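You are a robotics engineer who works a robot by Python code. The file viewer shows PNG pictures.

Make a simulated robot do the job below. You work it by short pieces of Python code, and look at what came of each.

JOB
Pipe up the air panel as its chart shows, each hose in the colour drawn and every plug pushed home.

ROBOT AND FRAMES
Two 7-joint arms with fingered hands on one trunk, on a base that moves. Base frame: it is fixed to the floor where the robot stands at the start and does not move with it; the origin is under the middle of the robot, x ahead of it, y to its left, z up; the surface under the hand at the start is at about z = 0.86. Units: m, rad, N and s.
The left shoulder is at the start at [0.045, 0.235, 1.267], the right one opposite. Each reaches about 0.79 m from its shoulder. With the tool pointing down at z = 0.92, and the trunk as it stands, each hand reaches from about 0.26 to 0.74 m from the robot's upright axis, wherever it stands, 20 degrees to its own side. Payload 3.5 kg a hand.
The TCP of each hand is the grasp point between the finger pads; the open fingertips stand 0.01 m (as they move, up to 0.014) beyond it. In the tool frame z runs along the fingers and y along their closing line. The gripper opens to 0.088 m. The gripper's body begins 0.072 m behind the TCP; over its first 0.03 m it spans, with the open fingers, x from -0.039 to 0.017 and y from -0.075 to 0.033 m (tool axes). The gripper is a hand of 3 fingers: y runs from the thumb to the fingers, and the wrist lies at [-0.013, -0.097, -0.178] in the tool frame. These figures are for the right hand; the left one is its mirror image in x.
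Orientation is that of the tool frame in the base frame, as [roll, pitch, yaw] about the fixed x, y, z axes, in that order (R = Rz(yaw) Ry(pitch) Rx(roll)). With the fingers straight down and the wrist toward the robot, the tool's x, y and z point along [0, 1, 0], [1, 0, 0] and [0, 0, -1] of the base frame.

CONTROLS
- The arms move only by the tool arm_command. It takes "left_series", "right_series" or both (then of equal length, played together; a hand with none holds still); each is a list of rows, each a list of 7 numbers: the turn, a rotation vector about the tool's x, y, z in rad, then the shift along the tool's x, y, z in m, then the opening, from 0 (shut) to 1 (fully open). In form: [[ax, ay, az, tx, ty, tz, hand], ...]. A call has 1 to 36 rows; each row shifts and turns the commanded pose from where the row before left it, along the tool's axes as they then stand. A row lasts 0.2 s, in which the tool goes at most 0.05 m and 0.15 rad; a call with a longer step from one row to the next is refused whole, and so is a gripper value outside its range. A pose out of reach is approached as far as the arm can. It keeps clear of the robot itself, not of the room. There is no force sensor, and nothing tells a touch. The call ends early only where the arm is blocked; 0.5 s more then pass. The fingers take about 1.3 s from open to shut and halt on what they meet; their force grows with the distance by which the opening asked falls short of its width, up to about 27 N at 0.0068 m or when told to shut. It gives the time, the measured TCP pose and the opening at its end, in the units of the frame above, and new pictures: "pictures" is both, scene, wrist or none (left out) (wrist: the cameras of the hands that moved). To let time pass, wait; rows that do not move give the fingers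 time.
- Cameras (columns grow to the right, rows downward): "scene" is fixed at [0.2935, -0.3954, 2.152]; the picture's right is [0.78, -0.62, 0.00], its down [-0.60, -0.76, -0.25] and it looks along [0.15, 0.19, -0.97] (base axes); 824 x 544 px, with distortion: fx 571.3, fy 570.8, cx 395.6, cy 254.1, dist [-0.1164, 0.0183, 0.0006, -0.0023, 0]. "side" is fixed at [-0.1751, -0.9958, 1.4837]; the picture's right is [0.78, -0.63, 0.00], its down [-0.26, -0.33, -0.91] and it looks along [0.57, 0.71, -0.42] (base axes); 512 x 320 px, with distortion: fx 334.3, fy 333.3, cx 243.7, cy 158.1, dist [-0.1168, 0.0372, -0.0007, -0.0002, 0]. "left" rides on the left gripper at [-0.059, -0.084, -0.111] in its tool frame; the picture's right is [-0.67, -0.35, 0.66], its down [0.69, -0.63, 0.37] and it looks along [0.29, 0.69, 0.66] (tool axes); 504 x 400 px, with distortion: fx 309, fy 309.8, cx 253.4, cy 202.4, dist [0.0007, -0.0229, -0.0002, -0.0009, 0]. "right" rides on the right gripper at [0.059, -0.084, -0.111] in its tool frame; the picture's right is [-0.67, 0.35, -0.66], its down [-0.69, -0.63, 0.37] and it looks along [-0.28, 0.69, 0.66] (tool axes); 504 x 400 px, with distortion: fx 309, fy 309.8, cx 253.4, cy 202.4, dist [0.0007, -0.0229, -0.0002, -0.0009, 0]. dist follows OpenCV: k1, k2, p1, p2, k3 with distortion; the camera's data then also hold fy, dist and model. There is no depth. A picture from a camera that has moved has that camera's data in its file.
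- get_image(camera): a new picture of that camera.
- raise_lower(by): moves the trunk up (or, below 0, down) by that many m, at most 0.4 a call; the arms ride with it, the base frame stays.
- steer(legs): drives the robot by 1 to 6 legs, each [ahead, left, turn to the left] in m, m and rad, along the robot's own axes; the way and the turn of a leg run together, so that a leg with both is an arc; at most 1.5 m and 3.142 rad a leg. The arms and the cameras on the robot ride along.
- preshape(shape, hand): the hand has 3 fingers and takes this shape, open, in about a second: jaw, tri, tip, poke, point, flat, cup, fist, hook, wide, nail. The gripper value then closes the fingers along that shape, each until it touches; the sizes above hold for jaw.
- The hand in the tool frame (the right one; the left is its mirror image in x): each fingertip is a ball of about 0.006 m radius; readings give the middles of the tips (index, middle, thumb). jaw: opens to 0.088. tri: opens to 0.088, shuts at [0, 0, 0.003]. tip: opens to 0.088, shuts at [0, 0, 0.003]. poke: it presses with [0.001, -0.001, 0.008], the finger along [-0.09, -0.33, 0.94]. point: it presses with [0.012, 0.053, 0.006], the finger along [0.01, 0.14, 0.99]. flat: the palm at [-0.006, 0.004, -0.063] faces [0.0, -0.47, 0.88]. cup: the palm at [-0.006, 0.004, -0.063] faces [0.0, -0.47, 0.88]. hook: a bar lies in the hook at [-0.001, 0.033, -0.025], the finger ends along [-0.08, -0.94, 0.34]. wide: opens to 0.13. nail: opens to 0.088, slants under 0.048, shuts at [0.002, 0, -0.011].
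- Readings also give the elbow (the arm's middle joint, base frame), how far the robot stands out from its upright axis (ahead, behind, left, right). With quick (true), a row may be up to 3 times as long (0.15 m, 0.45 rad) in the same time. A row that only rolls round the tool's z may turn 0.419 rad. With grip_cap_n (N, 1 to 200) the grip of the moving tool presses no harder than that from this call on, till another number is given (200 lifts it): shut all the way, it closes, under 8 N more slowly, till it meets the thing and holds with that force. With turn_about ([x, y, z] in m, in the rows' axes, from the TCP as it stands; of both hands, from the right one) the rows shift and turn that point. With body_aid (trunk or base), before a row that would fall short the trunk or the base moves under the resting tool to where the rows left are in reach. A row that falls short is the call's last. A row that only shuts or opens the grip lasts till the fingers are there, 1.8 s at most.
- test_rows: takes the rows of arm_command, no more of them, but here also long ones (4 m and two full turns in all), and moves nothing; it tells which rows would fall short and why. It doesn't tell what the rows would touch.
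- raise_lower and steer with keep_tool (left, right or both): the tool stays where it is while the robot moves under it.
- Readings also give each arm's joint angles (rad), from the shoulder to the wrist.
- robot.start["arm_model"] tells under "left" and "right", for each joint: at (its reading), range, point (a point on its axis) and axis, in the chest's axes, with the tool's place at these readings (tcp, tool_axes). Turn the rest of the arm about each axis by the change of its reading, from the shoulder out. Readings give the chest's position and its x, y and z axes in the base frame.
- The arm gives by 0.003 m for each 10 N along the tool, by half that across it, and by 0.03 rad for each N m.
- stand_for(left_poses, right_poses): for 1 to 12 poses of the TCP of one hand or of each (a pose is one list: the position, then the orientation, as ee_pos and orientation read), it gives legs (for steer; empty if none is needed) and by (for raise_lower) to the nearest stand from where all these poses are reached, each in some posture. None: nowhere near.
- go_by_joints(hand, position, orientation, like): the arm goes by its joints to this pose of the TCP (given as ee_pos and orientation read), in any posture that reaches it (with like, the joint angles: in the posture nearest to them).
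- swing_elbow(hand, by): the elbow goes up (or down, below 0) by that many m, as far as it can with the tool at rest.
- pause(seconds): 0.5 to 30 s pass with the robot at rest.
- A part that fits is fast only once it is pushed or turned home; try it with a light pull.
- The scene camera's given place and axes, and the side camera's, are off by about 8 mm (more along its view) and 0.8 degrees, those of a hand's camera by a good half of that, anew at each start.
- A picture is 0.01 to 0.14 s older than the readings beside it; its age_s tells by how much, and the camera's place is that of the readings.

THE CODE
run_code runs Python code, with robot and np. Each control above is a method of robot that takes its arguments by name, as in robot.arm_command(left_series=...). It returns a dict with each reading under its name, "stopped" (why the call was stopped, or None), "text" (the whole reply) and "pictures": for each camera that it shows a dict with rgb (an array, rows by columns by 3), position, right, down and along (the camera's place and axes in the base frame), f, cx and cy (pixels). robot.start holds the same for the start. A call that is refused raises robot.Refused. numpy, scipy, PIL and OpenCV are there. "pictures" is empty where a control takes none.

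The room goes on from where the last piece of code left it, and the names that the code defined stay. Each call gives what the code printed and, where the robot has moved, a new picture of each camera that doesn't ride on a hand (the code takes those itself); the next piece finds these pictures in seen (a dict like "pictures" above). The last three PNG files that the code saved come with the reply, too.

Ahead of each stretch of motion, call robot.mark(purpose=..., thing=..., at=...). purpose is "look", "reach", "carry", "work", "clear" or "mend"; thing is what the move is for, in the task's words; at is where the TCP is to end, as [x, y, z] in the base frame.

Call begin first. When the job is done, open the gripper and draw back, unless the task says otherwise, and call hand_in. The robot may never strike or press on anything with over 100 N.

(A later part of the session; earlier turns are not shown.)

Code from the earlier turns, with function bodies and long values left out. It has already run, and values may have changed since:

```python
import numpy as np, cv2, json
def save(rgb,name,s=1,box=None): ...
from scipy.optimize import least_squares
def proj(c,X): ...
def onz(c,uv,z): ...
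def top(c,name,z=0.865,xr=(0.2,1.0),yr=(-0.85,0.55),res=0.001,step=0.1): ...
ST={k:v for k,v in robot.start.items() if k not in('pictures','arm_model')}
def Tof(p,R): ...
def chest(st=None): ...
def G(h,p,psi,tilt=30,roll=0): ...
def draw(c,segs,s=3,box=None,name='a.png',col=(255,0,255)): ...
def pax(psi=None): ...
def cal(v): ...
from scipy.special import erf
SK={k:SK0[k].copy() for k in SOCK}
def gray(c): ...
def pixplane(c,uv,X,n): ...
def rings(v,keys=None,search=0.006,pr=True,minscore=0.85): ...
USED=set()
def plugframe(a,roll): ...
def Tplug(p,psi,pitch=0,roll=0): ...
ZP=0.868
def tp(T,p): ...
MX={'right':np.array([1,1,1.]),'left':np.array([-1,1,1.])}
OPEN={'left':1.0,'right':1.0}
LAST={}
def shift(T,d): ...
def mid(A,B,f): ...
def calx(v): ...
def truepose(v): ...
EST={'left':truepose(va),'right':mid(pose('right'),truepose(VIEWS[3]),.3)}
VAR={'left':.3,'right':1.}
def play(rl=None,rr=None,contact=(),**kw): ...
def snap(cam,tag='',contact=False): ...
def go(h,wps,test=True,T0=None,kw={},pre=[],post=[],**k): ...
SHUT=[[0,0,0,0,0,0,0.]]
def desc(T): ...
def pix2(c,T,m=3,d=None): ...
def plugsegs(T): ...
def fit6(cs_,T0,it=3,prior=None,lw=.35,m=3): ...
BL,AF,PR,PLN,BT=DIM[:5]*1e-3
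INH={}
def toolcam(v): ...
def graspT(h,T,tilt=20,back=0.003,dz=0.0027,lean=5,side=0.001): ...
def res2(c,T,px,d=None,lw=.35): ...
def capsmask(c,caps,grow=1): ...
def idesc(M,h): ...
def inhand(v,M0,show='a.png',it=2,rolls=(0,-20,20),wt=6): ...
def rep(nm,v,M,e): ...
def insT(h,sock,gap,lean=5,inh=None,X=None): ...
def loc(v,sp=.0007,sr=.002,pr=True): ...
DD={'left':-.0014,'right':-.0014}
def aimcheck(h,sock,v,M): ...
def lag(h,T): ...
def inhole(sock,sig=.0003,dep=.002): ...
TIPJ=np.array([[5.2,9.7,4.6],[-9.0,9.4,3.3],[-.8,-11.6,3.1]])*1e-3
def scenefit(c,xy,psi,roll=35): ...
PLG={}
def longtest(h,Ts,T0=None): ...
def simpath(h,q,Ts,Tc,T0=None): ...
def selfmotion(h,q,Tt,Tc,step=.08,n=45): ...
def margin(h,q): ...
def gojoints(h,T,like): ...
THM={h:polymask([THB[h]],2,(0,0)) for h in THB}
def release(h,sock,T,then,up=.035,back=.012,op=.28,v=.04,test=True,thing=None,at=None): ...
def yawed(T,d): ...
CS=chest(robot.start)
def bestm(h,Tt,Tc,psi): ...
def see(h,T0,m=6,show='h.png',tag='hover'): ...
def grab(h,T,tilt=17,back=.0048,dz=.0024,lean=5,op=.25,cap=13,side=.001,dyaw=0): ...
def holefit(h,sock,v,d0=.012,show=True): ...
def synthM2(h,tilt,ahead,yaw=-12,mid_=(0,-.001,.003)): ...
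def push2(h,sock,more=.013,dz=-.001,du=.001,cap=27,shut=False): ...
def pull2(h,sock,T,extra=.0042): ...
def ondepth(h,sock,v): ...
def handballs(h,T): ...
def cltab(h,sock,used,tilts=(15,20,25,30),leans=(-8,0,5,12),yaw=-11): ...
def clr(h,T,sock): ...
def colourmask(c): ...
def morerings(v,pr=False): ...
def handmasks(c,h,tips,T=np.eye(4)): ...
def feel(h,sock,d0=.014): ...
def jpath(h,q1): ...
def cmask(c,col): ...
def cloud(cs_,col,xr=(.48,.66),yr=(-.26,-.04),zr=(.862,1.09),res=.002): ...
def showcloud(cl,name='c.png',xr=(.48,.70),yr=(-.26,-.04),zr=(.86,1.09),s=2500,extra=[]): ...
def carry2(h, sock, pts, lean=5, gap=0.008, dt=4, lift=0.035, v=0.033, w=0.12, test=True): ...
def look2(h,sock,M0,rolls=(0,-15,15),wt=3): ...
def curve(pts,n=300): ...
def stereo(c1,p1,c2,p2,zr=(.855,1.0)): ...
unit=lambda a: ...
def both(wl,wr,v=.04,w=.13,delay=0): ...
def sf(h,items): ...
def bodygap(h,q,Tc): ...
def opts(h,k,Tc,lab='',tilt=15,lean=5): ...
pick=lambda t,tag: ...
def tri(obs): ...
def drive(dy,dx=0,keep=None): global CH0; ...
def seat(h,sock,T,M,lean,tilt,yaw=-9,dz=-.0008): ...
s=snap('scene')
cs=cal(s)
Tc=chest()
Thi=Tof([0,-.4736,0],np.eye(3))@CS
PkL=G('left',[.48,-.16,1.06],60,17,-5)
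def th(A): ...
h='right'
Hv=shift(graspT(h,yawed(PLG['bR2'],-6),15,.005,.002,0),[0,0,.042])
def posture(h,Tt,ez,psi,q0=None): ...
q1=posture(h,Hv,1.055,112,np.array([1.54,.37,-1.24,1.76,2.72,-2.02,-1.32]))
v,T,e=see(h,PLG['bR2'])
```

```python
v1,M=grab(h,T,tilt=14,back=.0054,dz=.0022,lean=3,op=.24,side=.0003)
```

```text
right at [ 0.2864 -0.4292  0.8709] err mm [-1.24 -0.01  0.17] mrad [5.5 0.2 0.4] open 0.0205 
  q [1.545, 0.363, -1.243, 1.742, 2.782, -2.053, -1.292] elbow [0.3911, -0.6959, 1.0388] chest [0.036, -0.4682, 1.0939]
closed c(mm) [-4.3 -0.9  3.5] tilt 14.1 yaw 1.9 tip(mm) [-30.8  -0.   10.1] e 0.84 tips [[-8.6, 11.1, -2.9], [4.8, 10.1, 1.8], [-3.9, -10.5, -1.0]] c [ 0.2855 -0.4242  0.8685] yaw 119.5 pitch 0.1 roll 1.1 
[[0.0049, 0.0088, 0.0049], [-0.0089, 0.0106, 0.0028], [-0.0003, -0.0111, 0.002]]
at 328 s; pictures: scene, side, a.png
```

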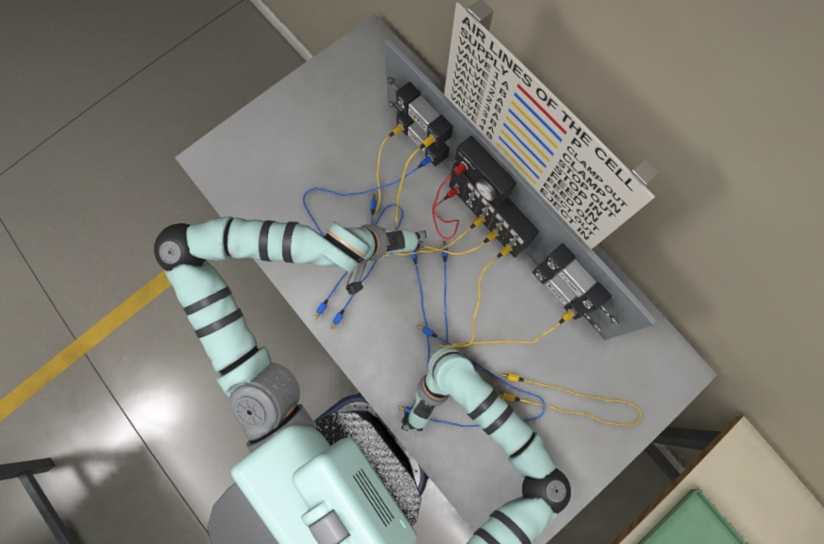

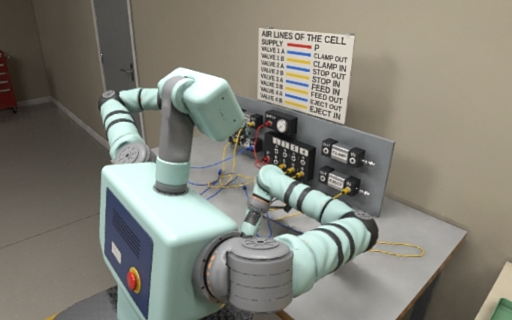

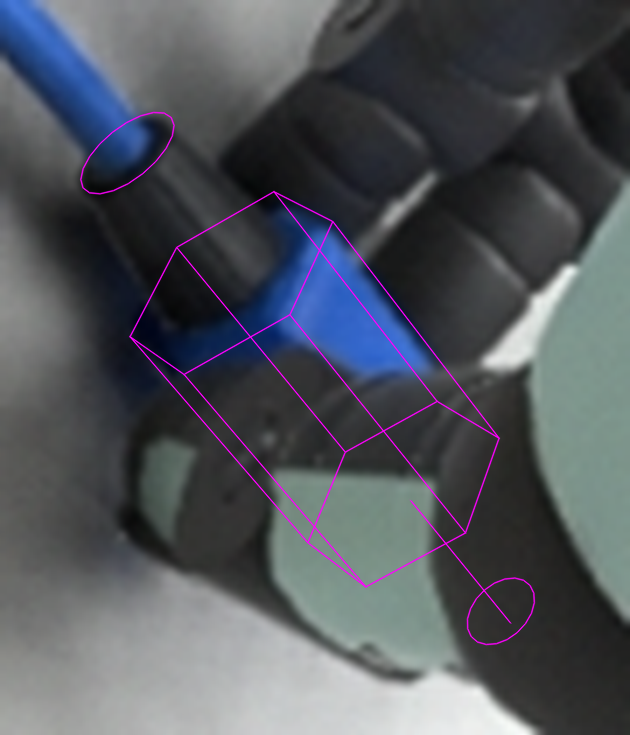

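```python
pts=[(.12,[.305,-.43,.92],.7),(.5,[.42,-.425,.99],1),(.9,[.56,-.385,.985],1),(1,lambda p:p+[-.02,0,.004],.7)]
Mx=carry2(h,'EO',pts,lean=5,dt=4,lift=.012)
v,T,M=look2(h,'EO',INH[h])
```

```text
clear: [['cyl', '173'], ['cyl', '109'], ['cyl', '48'], ['cyl', '28']]
right at [ 0.6458 -0.3757  0.9437] err mm [ 1.41 -0.8   0.37] mrad [-0.8  6.  -1.9] open 0.0079 
  q [1.707, 0.401, -1.133, 0.962, 2.021, -1.066, -0.56] elbow [0.3973, -0.691, 1.0888] chest [0.0377, -0.4687, 1.0922]
loc right ['1A', '2A'] tcp shift mm [0.2  0.18 0.57] rot [ 0.6 -0.4 -0.5] max px 0.04
in hand c(mm) [-4.1 -1.   4. ] tilt 18.8 yaw 1.5 tip(mm) [-29.9  -0.3  12.8] e 0.87 tips [[-8.2, 11.1, -2.1], [5.3, 10.8, 3.7], [-4.1, -10.2, -0.6]] c [ 0.6508 -0.3762  0.9409] yaw 1.3 pitch -1.1 roll 56.7 
EO: tip depth -6.7 right 0.5 up -0.1 mm | axis right 0.3 up -1.0 deg
at 333 s; pictures: scene, side, a.png, w.png
```

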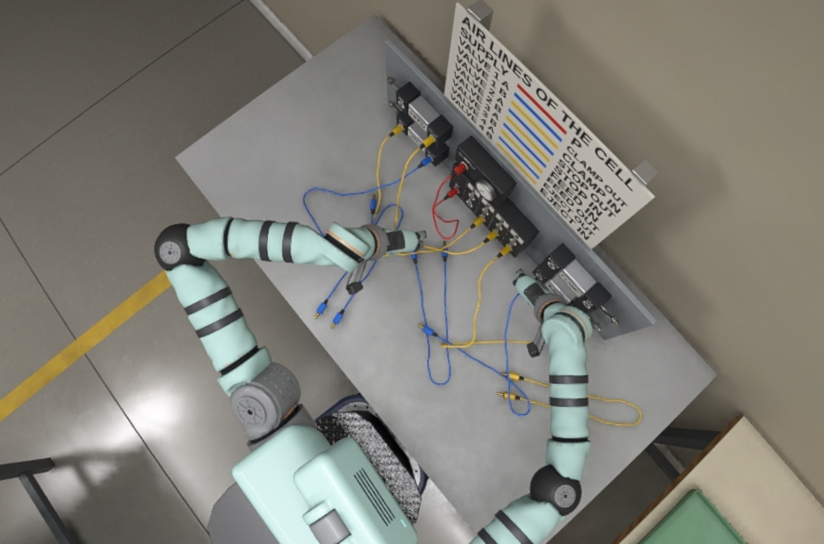

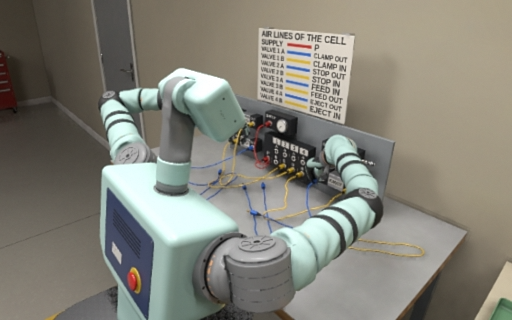

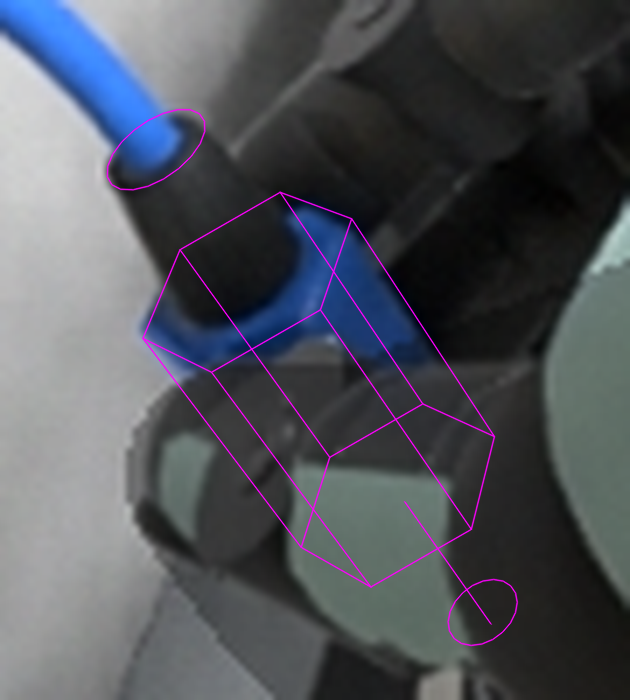

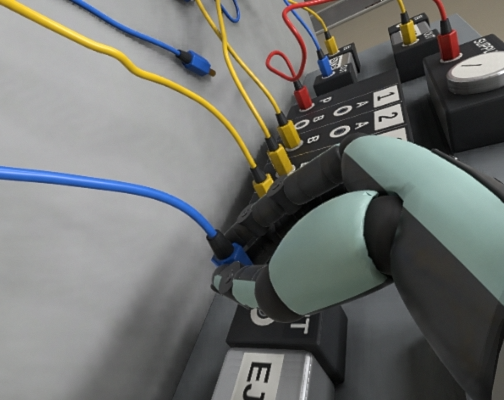

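```python
morerings(v,True)
v,T,M,d=seat(h,'EO',T,M,5,24)
s=snap('scene'); cs=cal(s); top(cs,'top.png',.865,(0.2,0.8),(-0.8,0.0),0.0007,0.05)
```

```text
4A [6.87 1.98] rms 0.29 frac 0.36 False
  EO [ 0.29 -0.13] rms 0.04 frac 0.15 False
aim c(mm) [-3.9 -1.8  4.3] tilt 24.0 yaw -9.0 tip(mm) [-28.6  -6.   15.3]
hand vs command: depth -1.8 right 1.1 up 0.1 mm [ 1.8 -6.8 -2.5]
EO in bore: depth 7.6 axis right 7.2 up 7.7 deg | centre right -2.6 up -3.4 mm | e 0.85
c(mm) [-4.5  1.4  8.8] tilt 15.7 yaw -15.3 tip(mm) [-29.9  -5.9  16. ] | tips (along,right,up) [[-11.0, -7.6, 2.4], [-0.2, -6.5, 9.2], [-7.7, 14.2, 2.1]] TCP to face 26.7
CHECK: not entered as expected
at 335 s; pictures: scene, side, a.png, w.png, top.png
```

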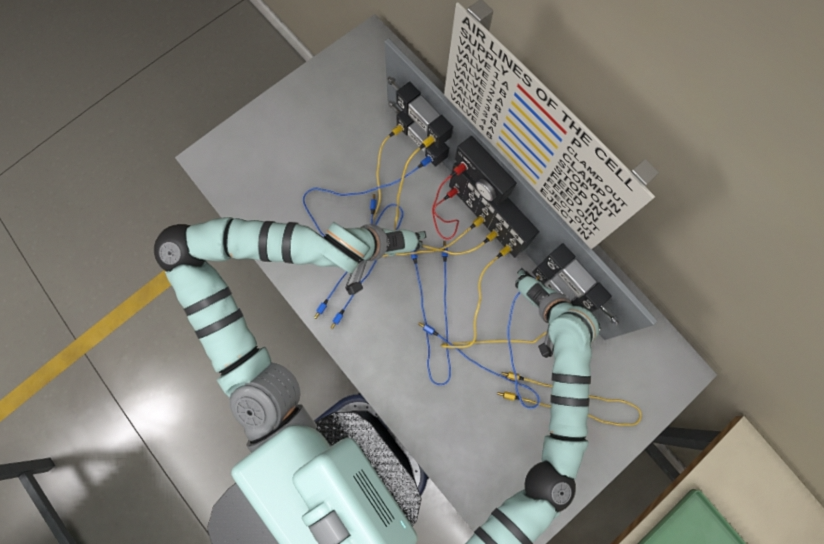

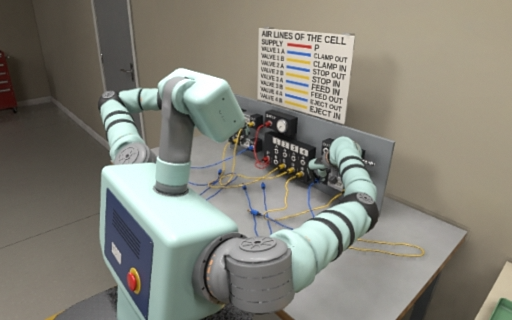

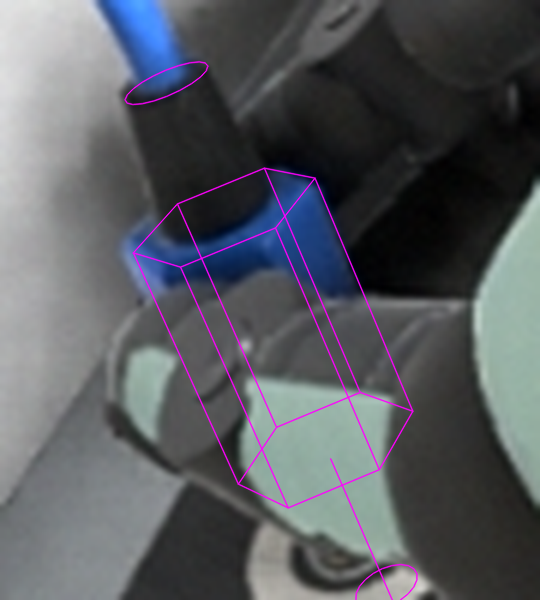

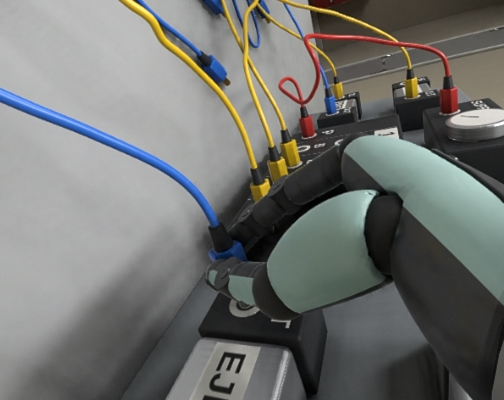

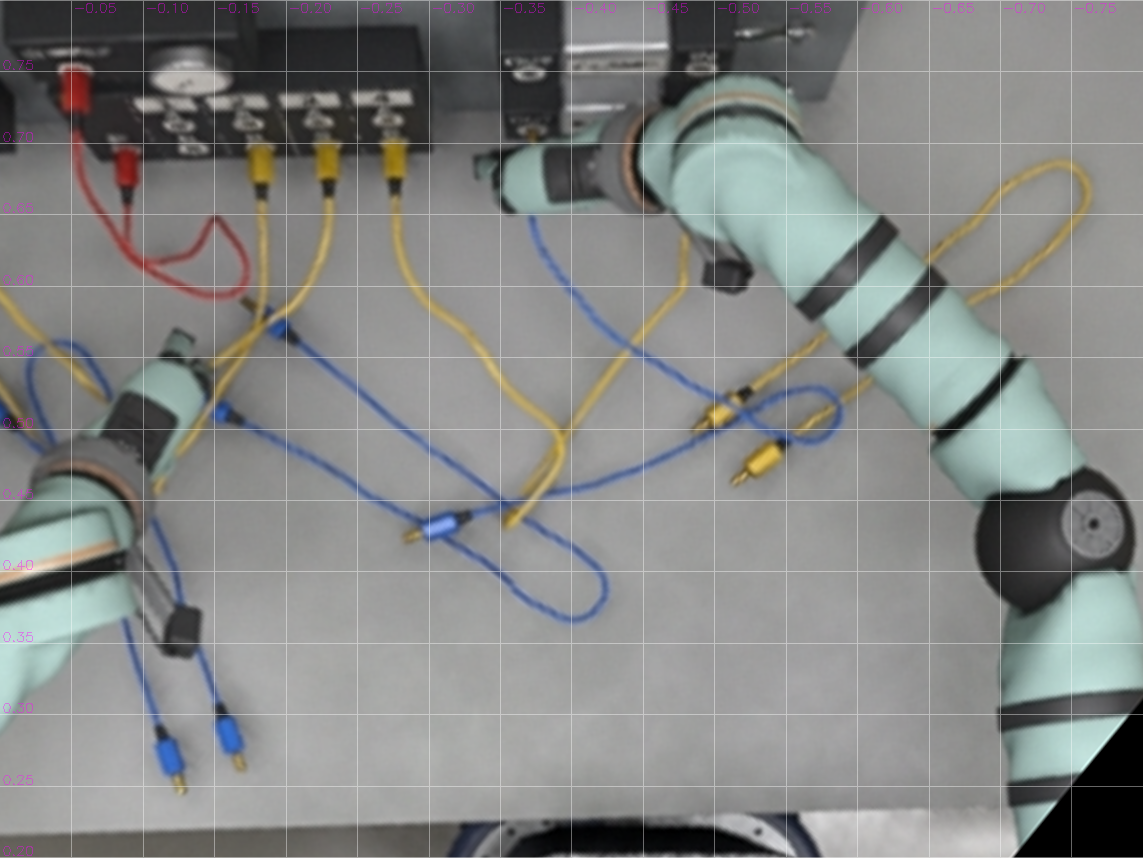

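```python
def ownring(v,sock):
    h=v['cam']; c=calx(v); occ=THM[h]|colourmask(c); n,u,w=pax(); H,W=occ.shape; X1=SK[sock].copy()
    for _ in range(3):
        q=proj(c,X1+0.016*np.array([u,-u,w,-w,u+w,u-w,-u+w,-u-w])); x0,y0=np.maximum(q.min(0).astype(int),0); x1,y1=np.minimum(q.max(0).astype(int)+2,[W,H])
        uu,vv=np.meshgrid(np.arange(x0,x1),np.arange(y0,y1)); px=np.c_[uu.ravel(),vv.ravel()]; px=px[~occ[px[:,1],px[:,0]]]
        if len(px)<25: return None
        Q=pixplane(c,px,X1,n)-X1; ab=np.c_[Q@u,Q@w]; rr=np.hypot(*ab.T); k=(rr<0.0135)&(rr>.0042); ab=ab[k]; I=gray(c)[px[k,1],px[k,0]]
        nin=(np.hypot(*ab.T)<.0097).sum()
        if nin<25: return None
        J=(proj(c,X1+1e-3*np.array([u,w]))-proj(c,X1)).T/1e-3; Ji=np.linalg.inv(J); amp=np.percentile(I,95)-np.percentile(I,10)
        def f(p):
            d=ab-(p-1)*1e-3; r=np.hypot(*d.T)+1e-9; s=np.linalg.norm((d/r[:,None])@Ji,axis=1)*.62*1.414
            co=.5*(1+erf((9.6e-3-r)/s)); ci=.5*(1+erf((5.66e-3-r)/s)); A=np.c_[1-co+ci,co-ci]; a=np.linalg.solve(A.T@A+1e-3*np.eye(2),A.T@I); return (A@a-I)/amp
        s=least_squares(f,[1.,1.],diff_step=.02,loss='soft_l1',f_scale=.1); X1=X1+u*(s.x[0]-1)*1e-3+w*(s.x[1]-1)*1e-3
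    return dict(uv=proj(c,X1)[0],X=X1,rms=s.fun.std(),n=nin)
def plugmarks(v,pr=False):
    h=v['cam']; c=calx(v); c['occ']=THM[h]; c['nolum']=None; n,u,w=pax(); H,W=c['rgb'].shape[:2]; v.setdefault('rw',{})
    hid=capsmask(toolcam(v),[[(p,r),(p+1e-4,r)] for p,r in handballs(h,np.eye(4))[:22] if (p-toolcam(v)['position'])@toolcam(v)['along']>.045],4)|THM[h]
    for k in USED:
        C=SK[k]+n*(.0144-BL/2-PLN); d=C-c['position']
        if d@c['along']<.05 or np.linalg.norm(d)>.4: continue
        uv=proj(c,C)[0]
        if not(15<uv[0]<W-15 and 15<uv[1]<H-15): continue
        px=pix2(dict(c,occ=None),Tof(C,plugframe(n,0.)),3)
        if hid[px[:,1].astype(int),px[:,0].astype(int)].mean()>.05: continue
        mk=lambda y:Tof(C+(c['right']*(y[0]-1)+c['down']*(y[1]-1))*1e-3,plugframe(n,np.radians(5*y[2])))
        s=min([least_squares(lambda y:res2(c,mk(y),px),[1.,1.,r0],diff_step=.04,loss='soft_l1',max_nfev=12) for r0 in(12.,18.)],key=lambda s:s.cost)
        sh=proj(c,mk(s.x)[:3,3])[0]-uv; e=s.fun.std()
        if pr: print(' ',k,np.round(sh,2),'e %.2f'%e)
        if e<1.3 and np.abs(s.x[:2]-1).max()<4: v['rings'][k]=proj(c,SK[k])[0]+sh; v['rw'][k]=.9
def fix(v,sock,sp,sr,pr=False):
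    rings(v,pr=False); loc(v,sp,sr,pr=False); morerings(v)
    if sock and sock not in v['rings']:
        p=ownring(v,sock)
        if p and pr: print('  own',np.round((p['X']-SK[sock])@np.array(pax()).T*1e3,2)[1:],round(p['rms'],2),p['n'])
        if p and p['rms']<.13 and np.linalg.norm(p['X']-SK[sock])<.003: v['rings'][sock]=p['uv']; v['rw'][sock]=.5
    loc(v,sp,sr,pr=False)
    if len(v['rings'])<3: plugmarks(v,pr)
    return loc(v,sp,sr)
T=fix(v,'EO',.002,.005,True); lag(h,T); Tq,d=holefit(h,'EO',v,.007); M=np.linalg.inv(T)@Tq
print(idesc(M,h),[np.round((tp(T,p)-Tq[:3,3])@np.array(pax()).T*1e3,1).tolist() for p in v['tipsread']])
```

```text
own [ 1.36 -0.64] 0.05 101
  SUP [ 0.9  -0.58] e 0.96
loc right ['EO', 'SUP'] tcp shift mm [0.   1.37 0.59] rot [-0.4 -0.2  0.3] max px 0.14
hand vs command: depth -1.8 right -0.2 up 0.7 mm [ 1.4 -7.  -2.2]
EO in bore: depth 7.4 axis right 7.8 up 6.8 deg | centre right -3.3 up -2.8 mm | e 0.84
c(mm) [-4.2  0.8  8.6] tilt 16.7 yaw -16.0 tip(mm) [-29.4  -6.8  16.1] [[-10.7, -8.3, 2.3], [0.1, -7.2, 9.2], [-7.4, 13.5, 2.1]]
at 335 s; pictures: a.png
```

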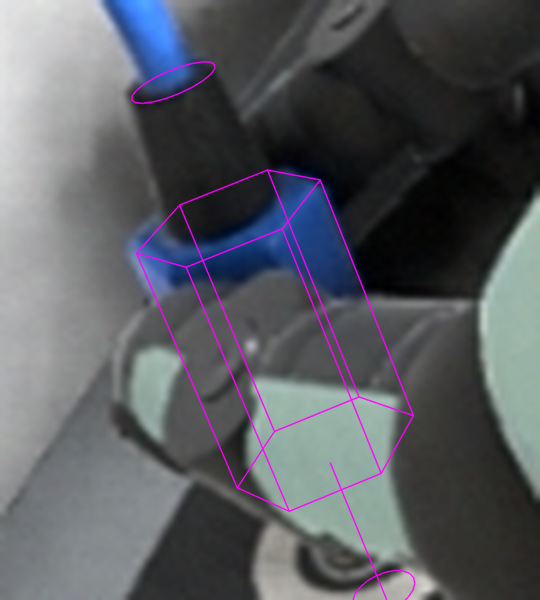

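```python
def holefit(h,sock,v,d0=.012,show=True,usetips=True):
    n,u,w=pax(); cc=calx(v); tips=v.get('tipsread',v['tips']); cc['occ'],cc['nolum']=handmasks(toolcam(v),h,tips); b=None
    T0=Tof(SK[sock]+n*(d0-BL/2-PLN),plugframe(n,0.)); px=pix2(cc,T0,7); Tw=truepose(v); tw=[tp(Tw,p) for p in .5*(tips+TIPJ*MX[h])]
    ph=inhole(sock,dep=.004); usetips=usetips and OPEN[h]==0
    def pr(Tq):
        r=[ph(Tq)]; a=Tq[:3,0]; r.append(np.repeat([np.degrees(a@u)/3,np.degrees(a@w)/3],6))
        if usetips: d=[np.linalg.norm(np.cross(p-Tq[:3,3],a)) for p in tw]; r.append(np.full(25,(d[2]-(d[0]*.64+d[1]*.36)-DD[h])/.0012))
        return np.concatenate(r)
    for ro in(0,20,40):
        Tq,e,sd=fit6([cc],Tof(T0[:3,3],plugframe(n,np.radians(ro))),prior=pr); cost=np.sum(np.sqrt(1+res2(cc,Tq,px)**2))
        if b is None or cost<b[0]: b=(cost,Tq,e,sd)
    _,Tq,e,sd=b; d=tp(Tq,[BL/2+PLN,0,0])-SK[sock]; a=Tq[:3,0]; cdev=Tq[:3,3]-SK[sock]
    print('%s in bore: depth %.1f axis right %.1f up %.1f deg | centre right %.1f up %.1f mm | e %.2f'%(sock,d@n*1e3,np.degrees(a@u),np.degrees(a@w),cdev@u*1e3,cdev@w*1e3,e))
    if show:
        uu=proj(cc,Tq[:3,3])[0].astype(int); cc['rgb']=np.clip(cc['rgb']*min(2.5,150/np.percentile(cc['rgb'][200:340,180:330],70)),0,255)
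        draw(cc,plugsegs(Tq),6,(uu[0]-45,uu[1]-55,uu[0]+45,uu[1]+60),'a.png')
    return Tq,d@n
def feel(h,sock,d0=.014):
    v=snap(h,sock,True); v['tipsread']=v['tips']; v['tips']=TIPJ*MX[h]; T=fix(v,sock,.0015,.004); lag(h,T)
    Tq,d=holefit(h,sock,v,d0); M=np.linalg.inv(T)@Tq; n,u,w=pax()
    print(idesc(M,h),'| tips (along,right,up)',[np.round((tp(T,p)-Tq[:3,3])@np.array([n,u,w]).T*1e3,1).tolist() for p in v['tipsread']],'TCP to face %.1f'%((SK[sock]-T[:3,3])@n*1e3)); return v,T,M,d
def look2(h,sock,M0,rolls=(0,-15,15),wt=7):
    v=snap(h,sock); v['tipsread']=v['tips']; v['tips']=TIPJ*MX[h]; T=fix(v,sock,.001,.0025)
    v2=dict(v); v2['tips']=.5*(v['tips']+v['tipsread'])
    M,e,sd=inhand(v2,M0,'a.png',rolls=rolls,wt=wt); rep('in hand',v2,M,e); aimcheck(h,sock,v,M); save(v['rgb'],'w.png'); return v,T,M
Tq,d=holefit(h,'EO',v,.006); M=np.linalg.inv(T)@Tq
print(idesc(M,h),[np.round((tp(T,p)-Tq[:3,3])@np.array(pax()).T*1e3,1).tolist() for p in v['tipsread']],v['tipsread'])
```

```text
EO in bore: depth 4.4 axis right 1.3 up 2.0 deg | centre right -0.6 up -0.8 mm | e 0.78
c(mm) [-1.7 -1.2  5.1] tilt 22.3 yaw -10.1 tip(mm) [-26.6  -6.   15.3] [[-7.4, -11.0, 0.4], [3.4, -9.9, 7.2], [-4.1, 10.8, 0.2]] [[ 0.0036  0.0108  0.0033]
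 [-0.0089  0.0086  0.0014]
 [ 0.003  -0.0112  0.0017]]
at 335 s; pictures: a.png
```

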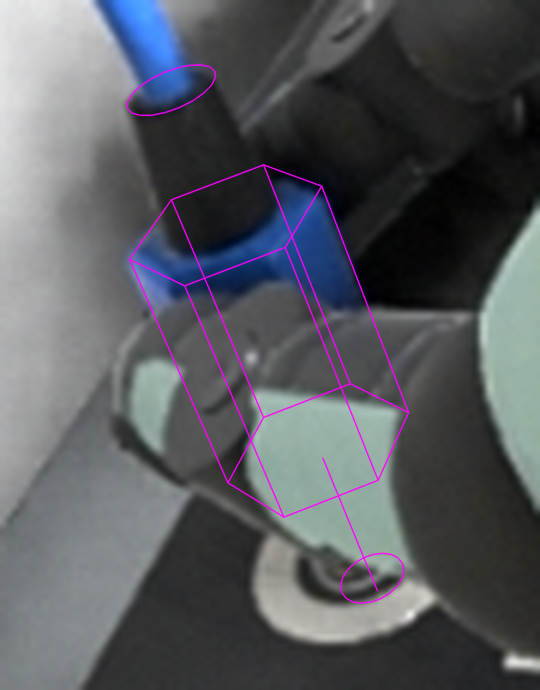

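```python
v,T,M,d=push2(h,'EO',more=.0148,dz=-.0008,du=.001); dd=ondepth(h,'EO',v)
```

```text
loc right ['1A', 'P', 'SUP'] tcp shift mm [ 0.44 -0.17  0.11] rot [ 0.1 -0.2 -0.7] max px 0.23
hand vs command: depth -4.1 right 0.6 up 2.3 mm [ 1.7 -4.   1.5]
EO in bore: depth 14.1 axis right -0.2 up 0.9 deg | centre right 0.4 up -0.2 mm | e 0.65
c(mm) [ 0.8 -0.   4.2] tilt 23.4 yaw -8.8 tip(mm) [-24.   -4.2  15. ] | tips (along,right,up) [[-6.4, -10.0, -0.6], [6.2, -9.1, 7.4], [-3.5, 9.5, -0.6]] TCP to face 14.2
EO depth on axis 14.13
at 337 s; pictures: scene, side, a.png
```

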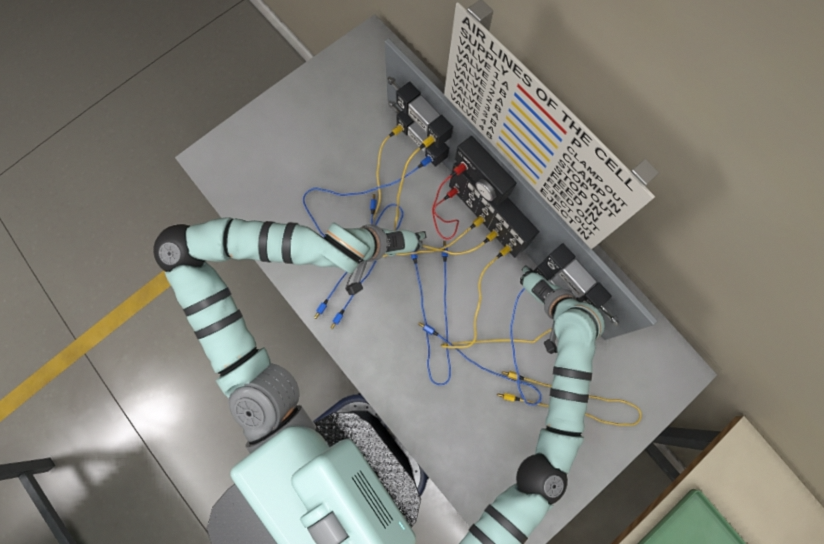

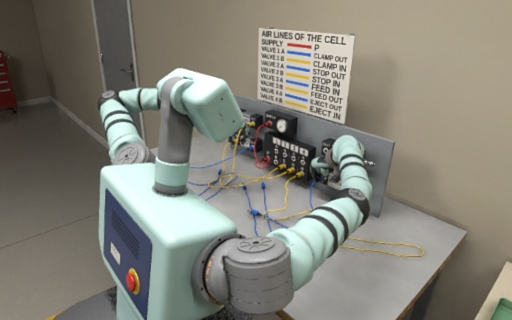

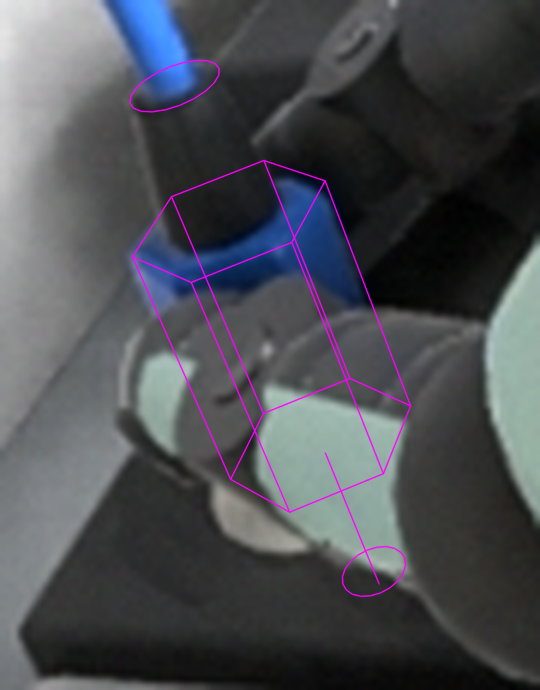

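```python
v,T,M,d=pull2(h,'EO',T,extra=.0042); dd=ondepth(h,'EO',v)
s=snap('scene'); cs=cal(s); top(cs,'top.png',.865,(0.3,0.7),(-0.65,-0.1),0.0005,0.05)
vl=snap('left','x'); save(vl['rgb'],'l.png',1.5)
```

```text
loc right ['P', 'SUP'] tcp shift mm [-0.3  -0.02  0.48] rot [ 1.  -0.1  0.6] max px 0.23
hand vs command: depth -1.9 right 0.2 up 0.5 mm [ 0.7 -8.1 -0.9]
EO in bore: depth 14.1 axis right 1.1 up -0.4 deg | centre right -0.0 up 0.1 mm | e 0.72
c(mm) [-5.1 -1.8  5.5] tilt 24.8 yaw -10.1 tip(mm) [-29.5  -6.6  16.8] | tips (along,right,up) [[-11.5, -11.0, -1.6], [0.2, -10.1, 6.2], [-4.7, 10.2, 0.3]] TCP to face 20.3
EO depth on axis 13.89
at 338 s; pictures: scene, side, a.png, top.png, l.png
```

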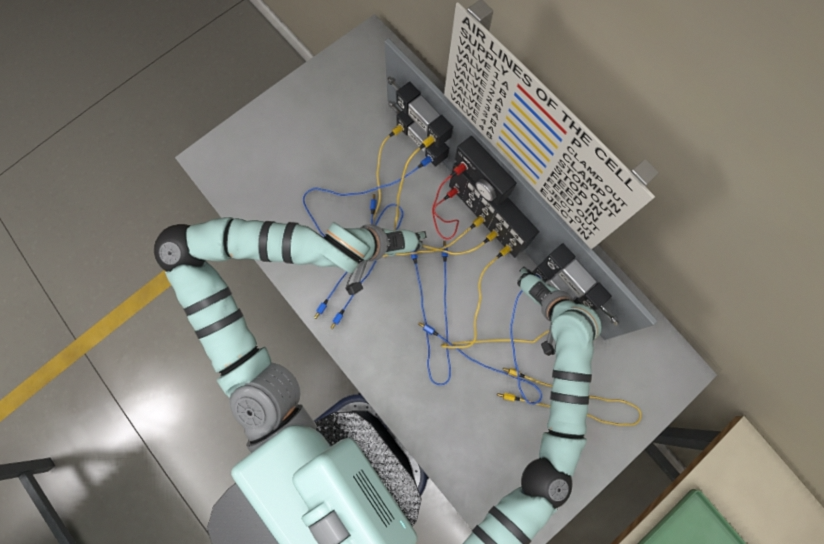

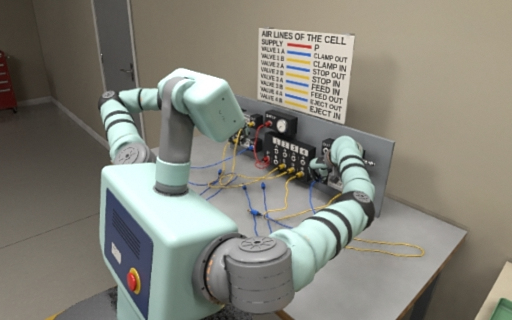

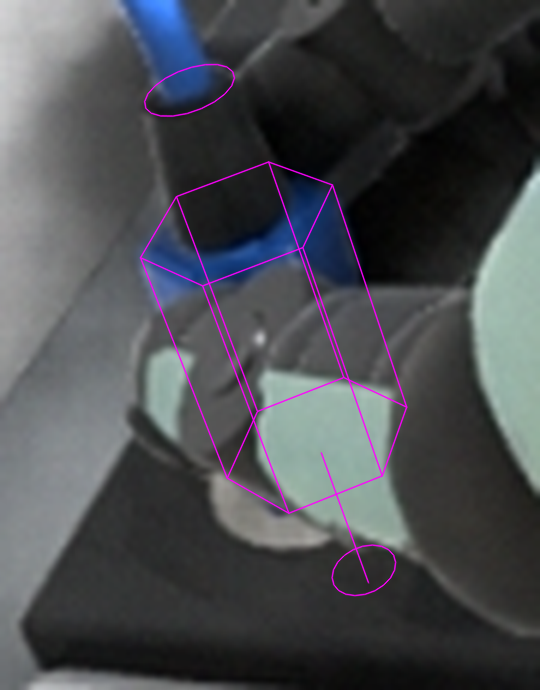

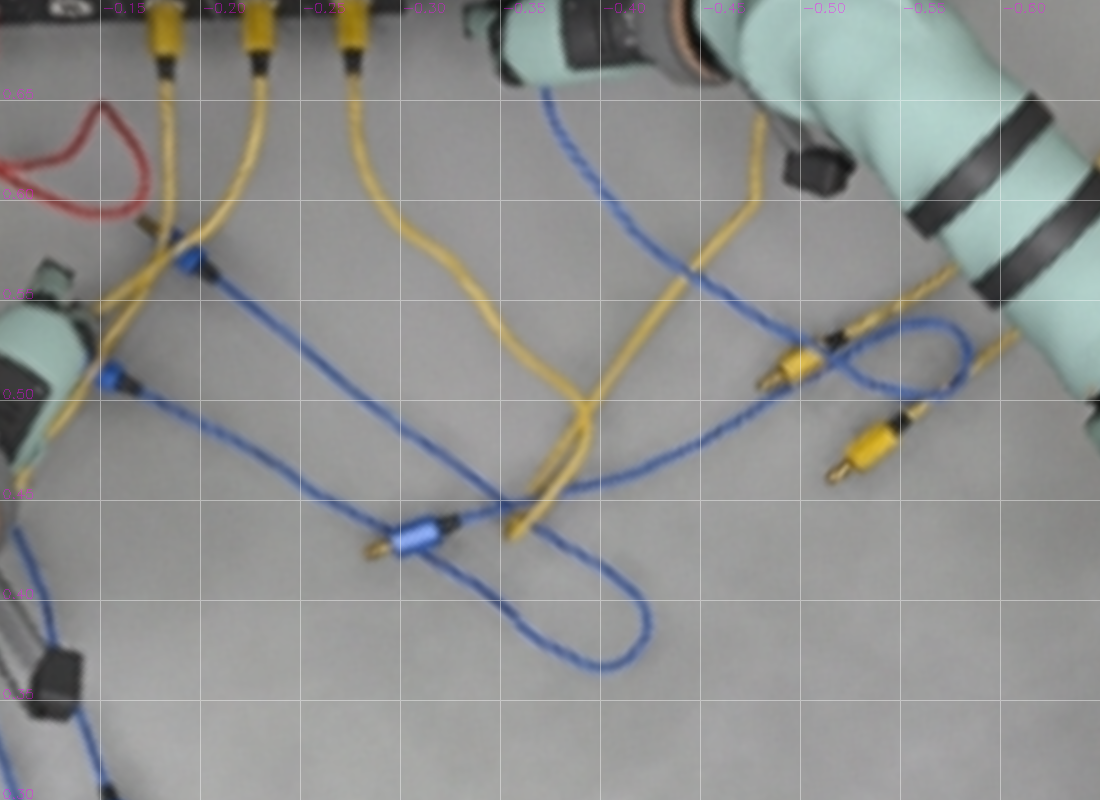

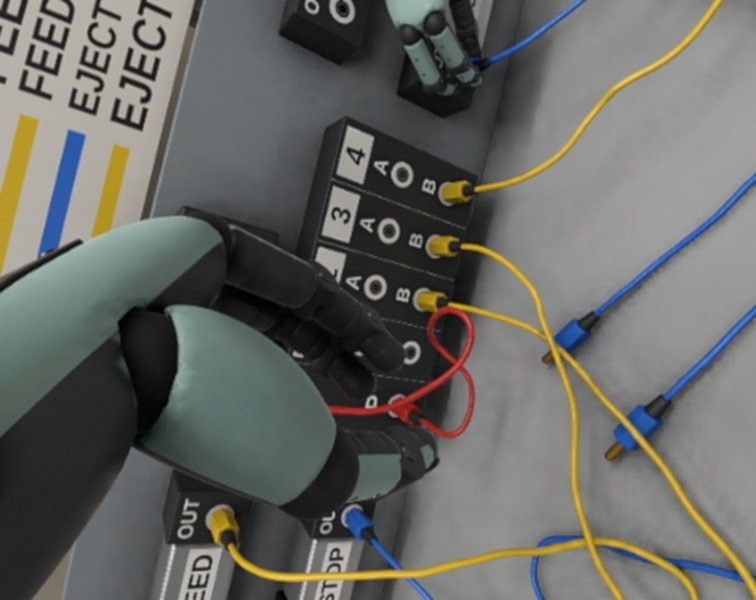

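```python
USED.add('EO')
PkR=G('right',[.52,-.76,1.05],10,17,5)
def th(A):
    B=mid(A,PkR,.3); B[:3,3]=[.575,-.45,1.04]; return [(B,.24),(PkR,.24)]
release(h,'EO',T,th,op=.24,up=.032,back=.018,thing='blue hose plug')
h='left'
PLG['bR1'],e=scenefit(cs,(.431,-.308),108); print(desc(PLG['bR1']),e)
Hv=shift(graspT(h,PLG['bR1'],15,.005,.006,5),[0,0,.045]); print(longtest(h,[Hv,graspT(h,PLG['bR1'],15,.005,.006,5)]))
q1=opts(h,'bR1',chest())
for q,e,el in simpath(h,np.array(ST['left_joint angles']),[Hv,graspT(h,PLG['bR1'],15,.005,.006,5)],chest()): print(np.round(q,2),round(e,4),np.round(el,3))
```

```text
right at [ 0.5222 -0.7603  1.0499] err mm [ 2.2 -0.3 -0.1] mrad [ 2.4 -1.1  3.4] open 0.022 
  q [1.372, 1.499, -0.822, 1.573, 2.829, -1.625, -0.895] elbow [0.2376, -0.97, 1.1446] chest [0.0374, -0.4714, 1.0919]
c [ 0.432  -0.3076  0.8685] yaw 108.9 pitch 0.0 roll 35.0 tip [ 0.4232 -0.2817  0.8685] 0.6728293092974138
every row is in reach
 left bR1 margin 0.19 gap 0.136 [ 2.45  0.57 -2.37  2.29  1.57 -1.36  2.82] elbow [ 0.34 -0.25  1.29]
[ 2.06  0.93 -1.79  2.34  1.86 -2.08  2.8 ] 0.0 [ 0.355 -0.125  1.217]
[ 1.91  0.88 -1.78  2.32  1.76 -2.14  2.88] 0.0 [ 0.371 -0.126  1.172]
at 344 s; pictures: scene, side
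```

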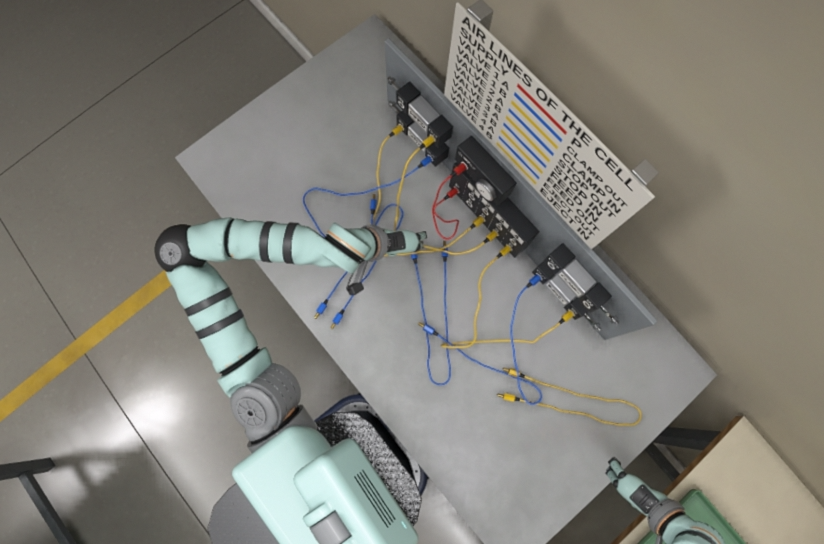

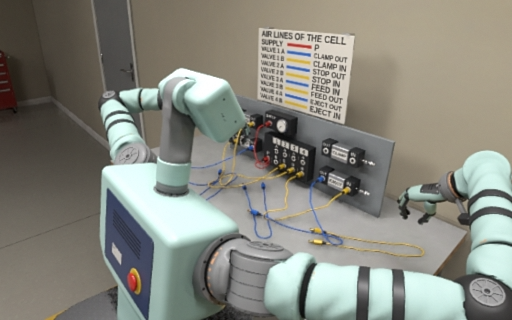

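```python
s0=snap('scene'); cs0=cal(s0)
robot.mark(purpose='reach',thing=LAST['thing'],at=list(graspT(h,PLG['bR1'],15)[:3,3]))
B=mid(EST[h],Hv,.65); B[2,3]=.99
r=go(h,[(B,.24),(Hv,.24)],v=.04)
v=snap(h,'hover'); Tt=fix(v,None,.001,.0025); EST[h]=Tt; VAR[h]=.2
c=calx(v); c['occ'],_=handmasks(toolcam(v),h,v['tips']); cs0['wt']=1.5; cs0['occ']=None
res=[]
for z in(.87,.875):
  for ro in(0,20,40):
    T0=Tplug(np.r_[PLG['bR1'][:2,3],z],np.radians(108),0,np.radians(ro)); Tq,e,sd=fit6([c,cs0],T0,m=4,it=4); res.append((np.sum(np.sqrt(1+res2(c,Tq,pix2(c,PLG['bR1'],10))**2)),Tq)); print(desc(Tq),round(e,2),round(res[-1][0]))
T=min(res,key=lambda t:t[0])[1]; draw(c,plugsegs(T),2,None,'h.png')
```

```text
left at [ 0.4332 -0.3111  0.92  ] err mm [-1.38  0.91  0.47] mrad [ 3.   7.  -3.6] open 0.0203 
  q [2.339, 0.852, -2.077, 2.346, 1.765, -1.728, 2.717] elbow [0.3336, -0.1606, 1.2778] chest [0.037, -0.4726, 1.093]
loc left ['1A', '1B', '2A', '3A', '4A'] tcp shift mm [ 0.88 -0.44 -0.15] rot [ 0.3  0.3 -2.1] max px 0.05
c [ 0.431  -0.308   0.8706] yaw 110.4 pitch 0.5 roll 6.0 tip [ 0.4214 -0.2824  0.8709] 0.88 15810
c [ 0.431  -0.308   0.8706] yaw 110.4 pitch 0.6 roll 6.8 tip [ 0.4214 -0.2824  0.8709] 0.88 15807
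c [ 0.4313 -0.3076  0.8703] yaw 110.2 pitch 0.6 roll 44.9 tip [ 0.4218 -0.282   0.8706] 0.82 15604
c [ 0.4312 -0.3077  0.8704] yaw 110.2 pitch 0.5 roll 45.0 tip [ 0.4218 -0.282   0.8706] 0.83 15603
c [ 0.4312 -0.3077  0.8704] yaw 110.2 pitch 0.5 roll 45.0 tip [ 0.4218 -0.282   0.8706] 0.83 15603
c [ 0.4312 -0.3077  0.8704] yaw 110.2 pitch 0.5 roll 45.0 tip [ 0.4218 -0.282   0.8706] 0.83 15603
at 346 s; pictures: scene, side, h.png
```

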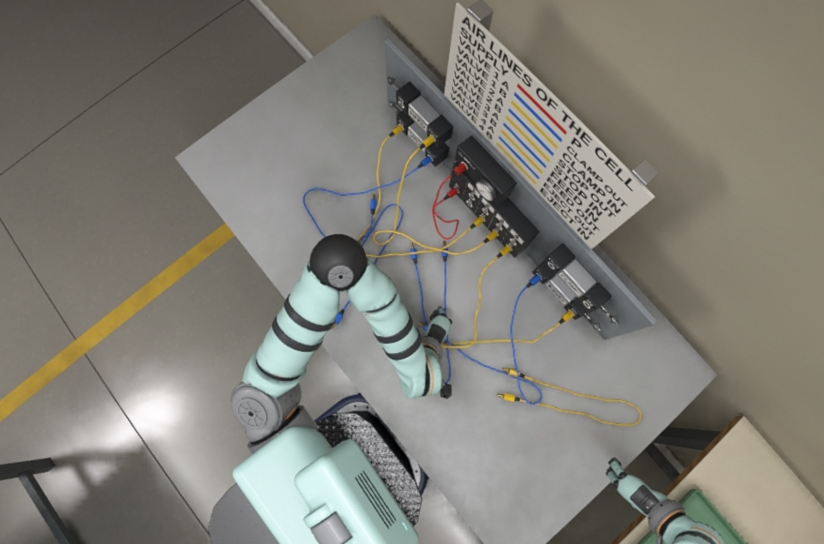

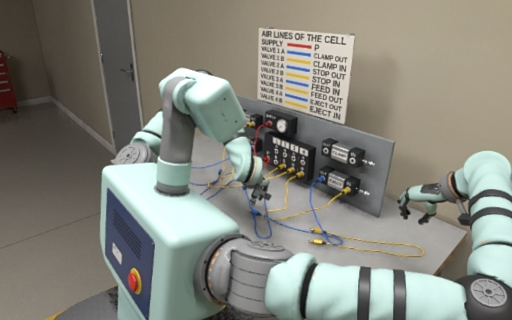

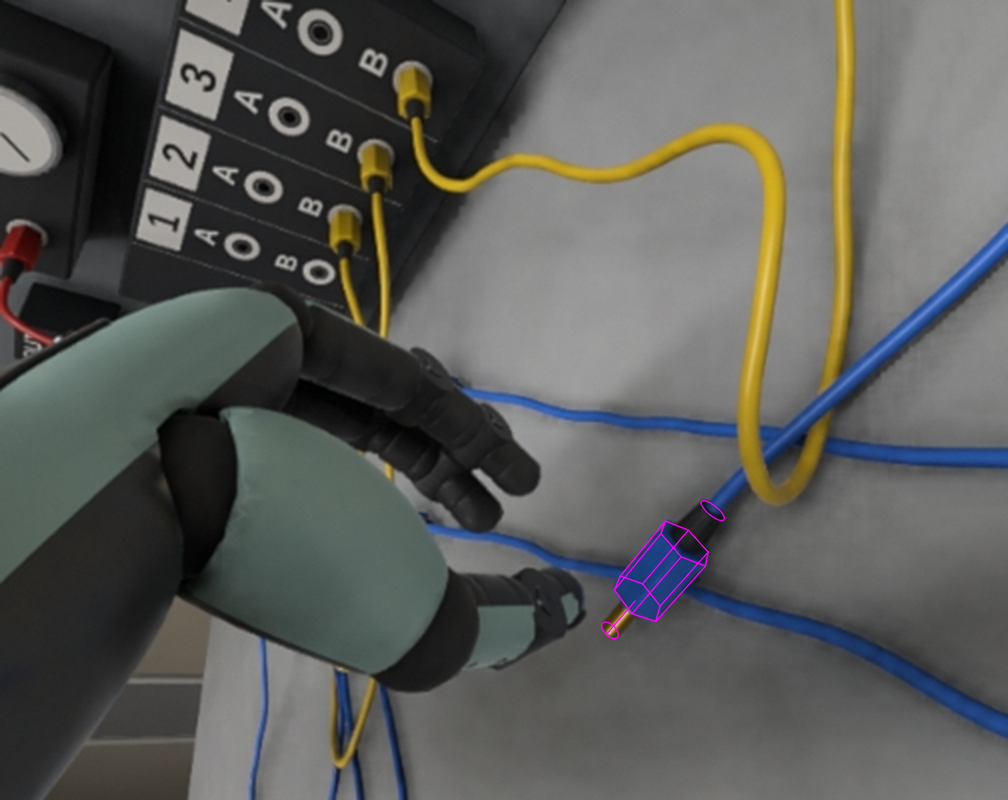

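```python
Tz=T.copy(); Tz[:3,3]=onz(c,proj(c,T[:3,3]),.8717)[0]; print(desc(Tz))
def grab2(h,T,tilt=15,back=.005,dz=.002,lean=5,op=.24,cap=13,side=.001):
    Tg=graspT(h,T,tilt,back,dz+T[2,3]-ZP,lean,side); robot.mark(purpose='reach',thing=LAST['thing'],at=list(Tg[:3,3]))
    r=go(h,[(shift(Tg,[0,0,.018]),op),(Tg,op,.5)],v=.016,blend=.4); assert not r['stopped']
    play(**{'rl' if h=='left' else 'rr':SHUT},contact=(h,),grip_cap_n=cap)
    v=snap(h,'closed'); v['tipsread']=v['tips']; v['tips']=.5*(TIPJ*MX[h]+v['tipsread']); M,e,sd=inhand(v,np.linalg.inv(EST[h])@T,'a.png',wt=7); rep('closed',v,M,e); print(v['tipsread'].tolist()); INH[h]=M; return v,M
v1,M=grab2(h,Tz,back=.0052,dz=.0016)
```

```text
c [ 0.4307 -0.3088  0.8717] yaw 110.2 pitch 0.5 roll 45.0 tip [ 0.4213 -0.2831  0.8719]
left at [ 0.4337 -0.3141  0.8729] err mm [ 0.28 -0.76 -0.4 ] mrad [-3.1 -2.5  2.1] open 0.0203 
  q [2.238, 0.75, -2.128, 2.311, 1.669, -1.723, 2.854] elbow [0.3573, -0.1835, 1.2482] chest [0.0373, -0.4725, 1.0929]
closed c(mm) [ 5.4 -2.4  2.6] tilt 13.4 yaw -0.9 tip(mm) [32.  -2.8  9. ] e 0.54 tips [[-9.8, -11.2, -2.4], [3.4, -11.3, 1.2], [-4.8, 10.0, -1.8]] c [ 0.4291 -0.3092  0.8719] yaw 111.3 pitch 1.5 roll 48.9 
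[[-0.0044, 0.0077, 0.0027], [0.0088, 0.0085, 0.0033], [-0.0002, -0.0131, 0.0017]]
at 348 s; pictures: scene, side, a.png
```

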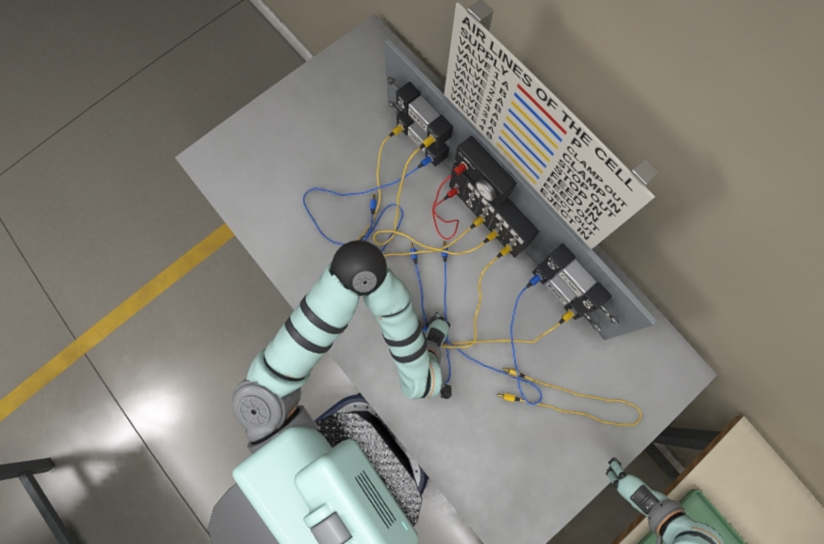

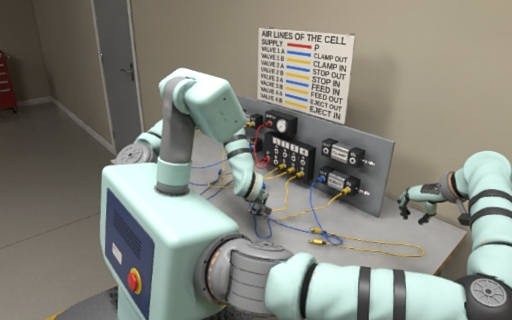

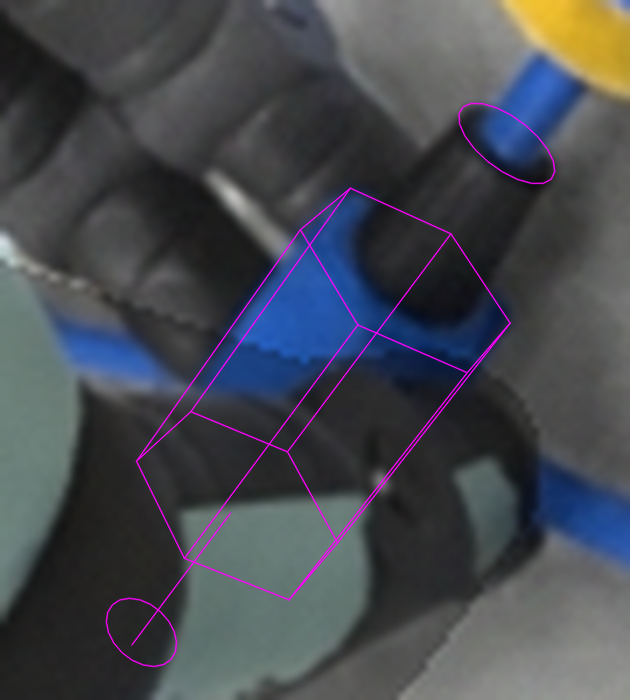

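```python
import inspect
cs=cal(snap('scene')); top(cs,'t.png',.868,(.2,.75),(-.75,.15),res=.0006,step=.05)
s=snap('side'); save(s['rgb'],'s.png')
v=snap('left'); save(v['rgb'],'w.png')
```

```text
at 348 s; pictures: t.png, s.png, w.png
```

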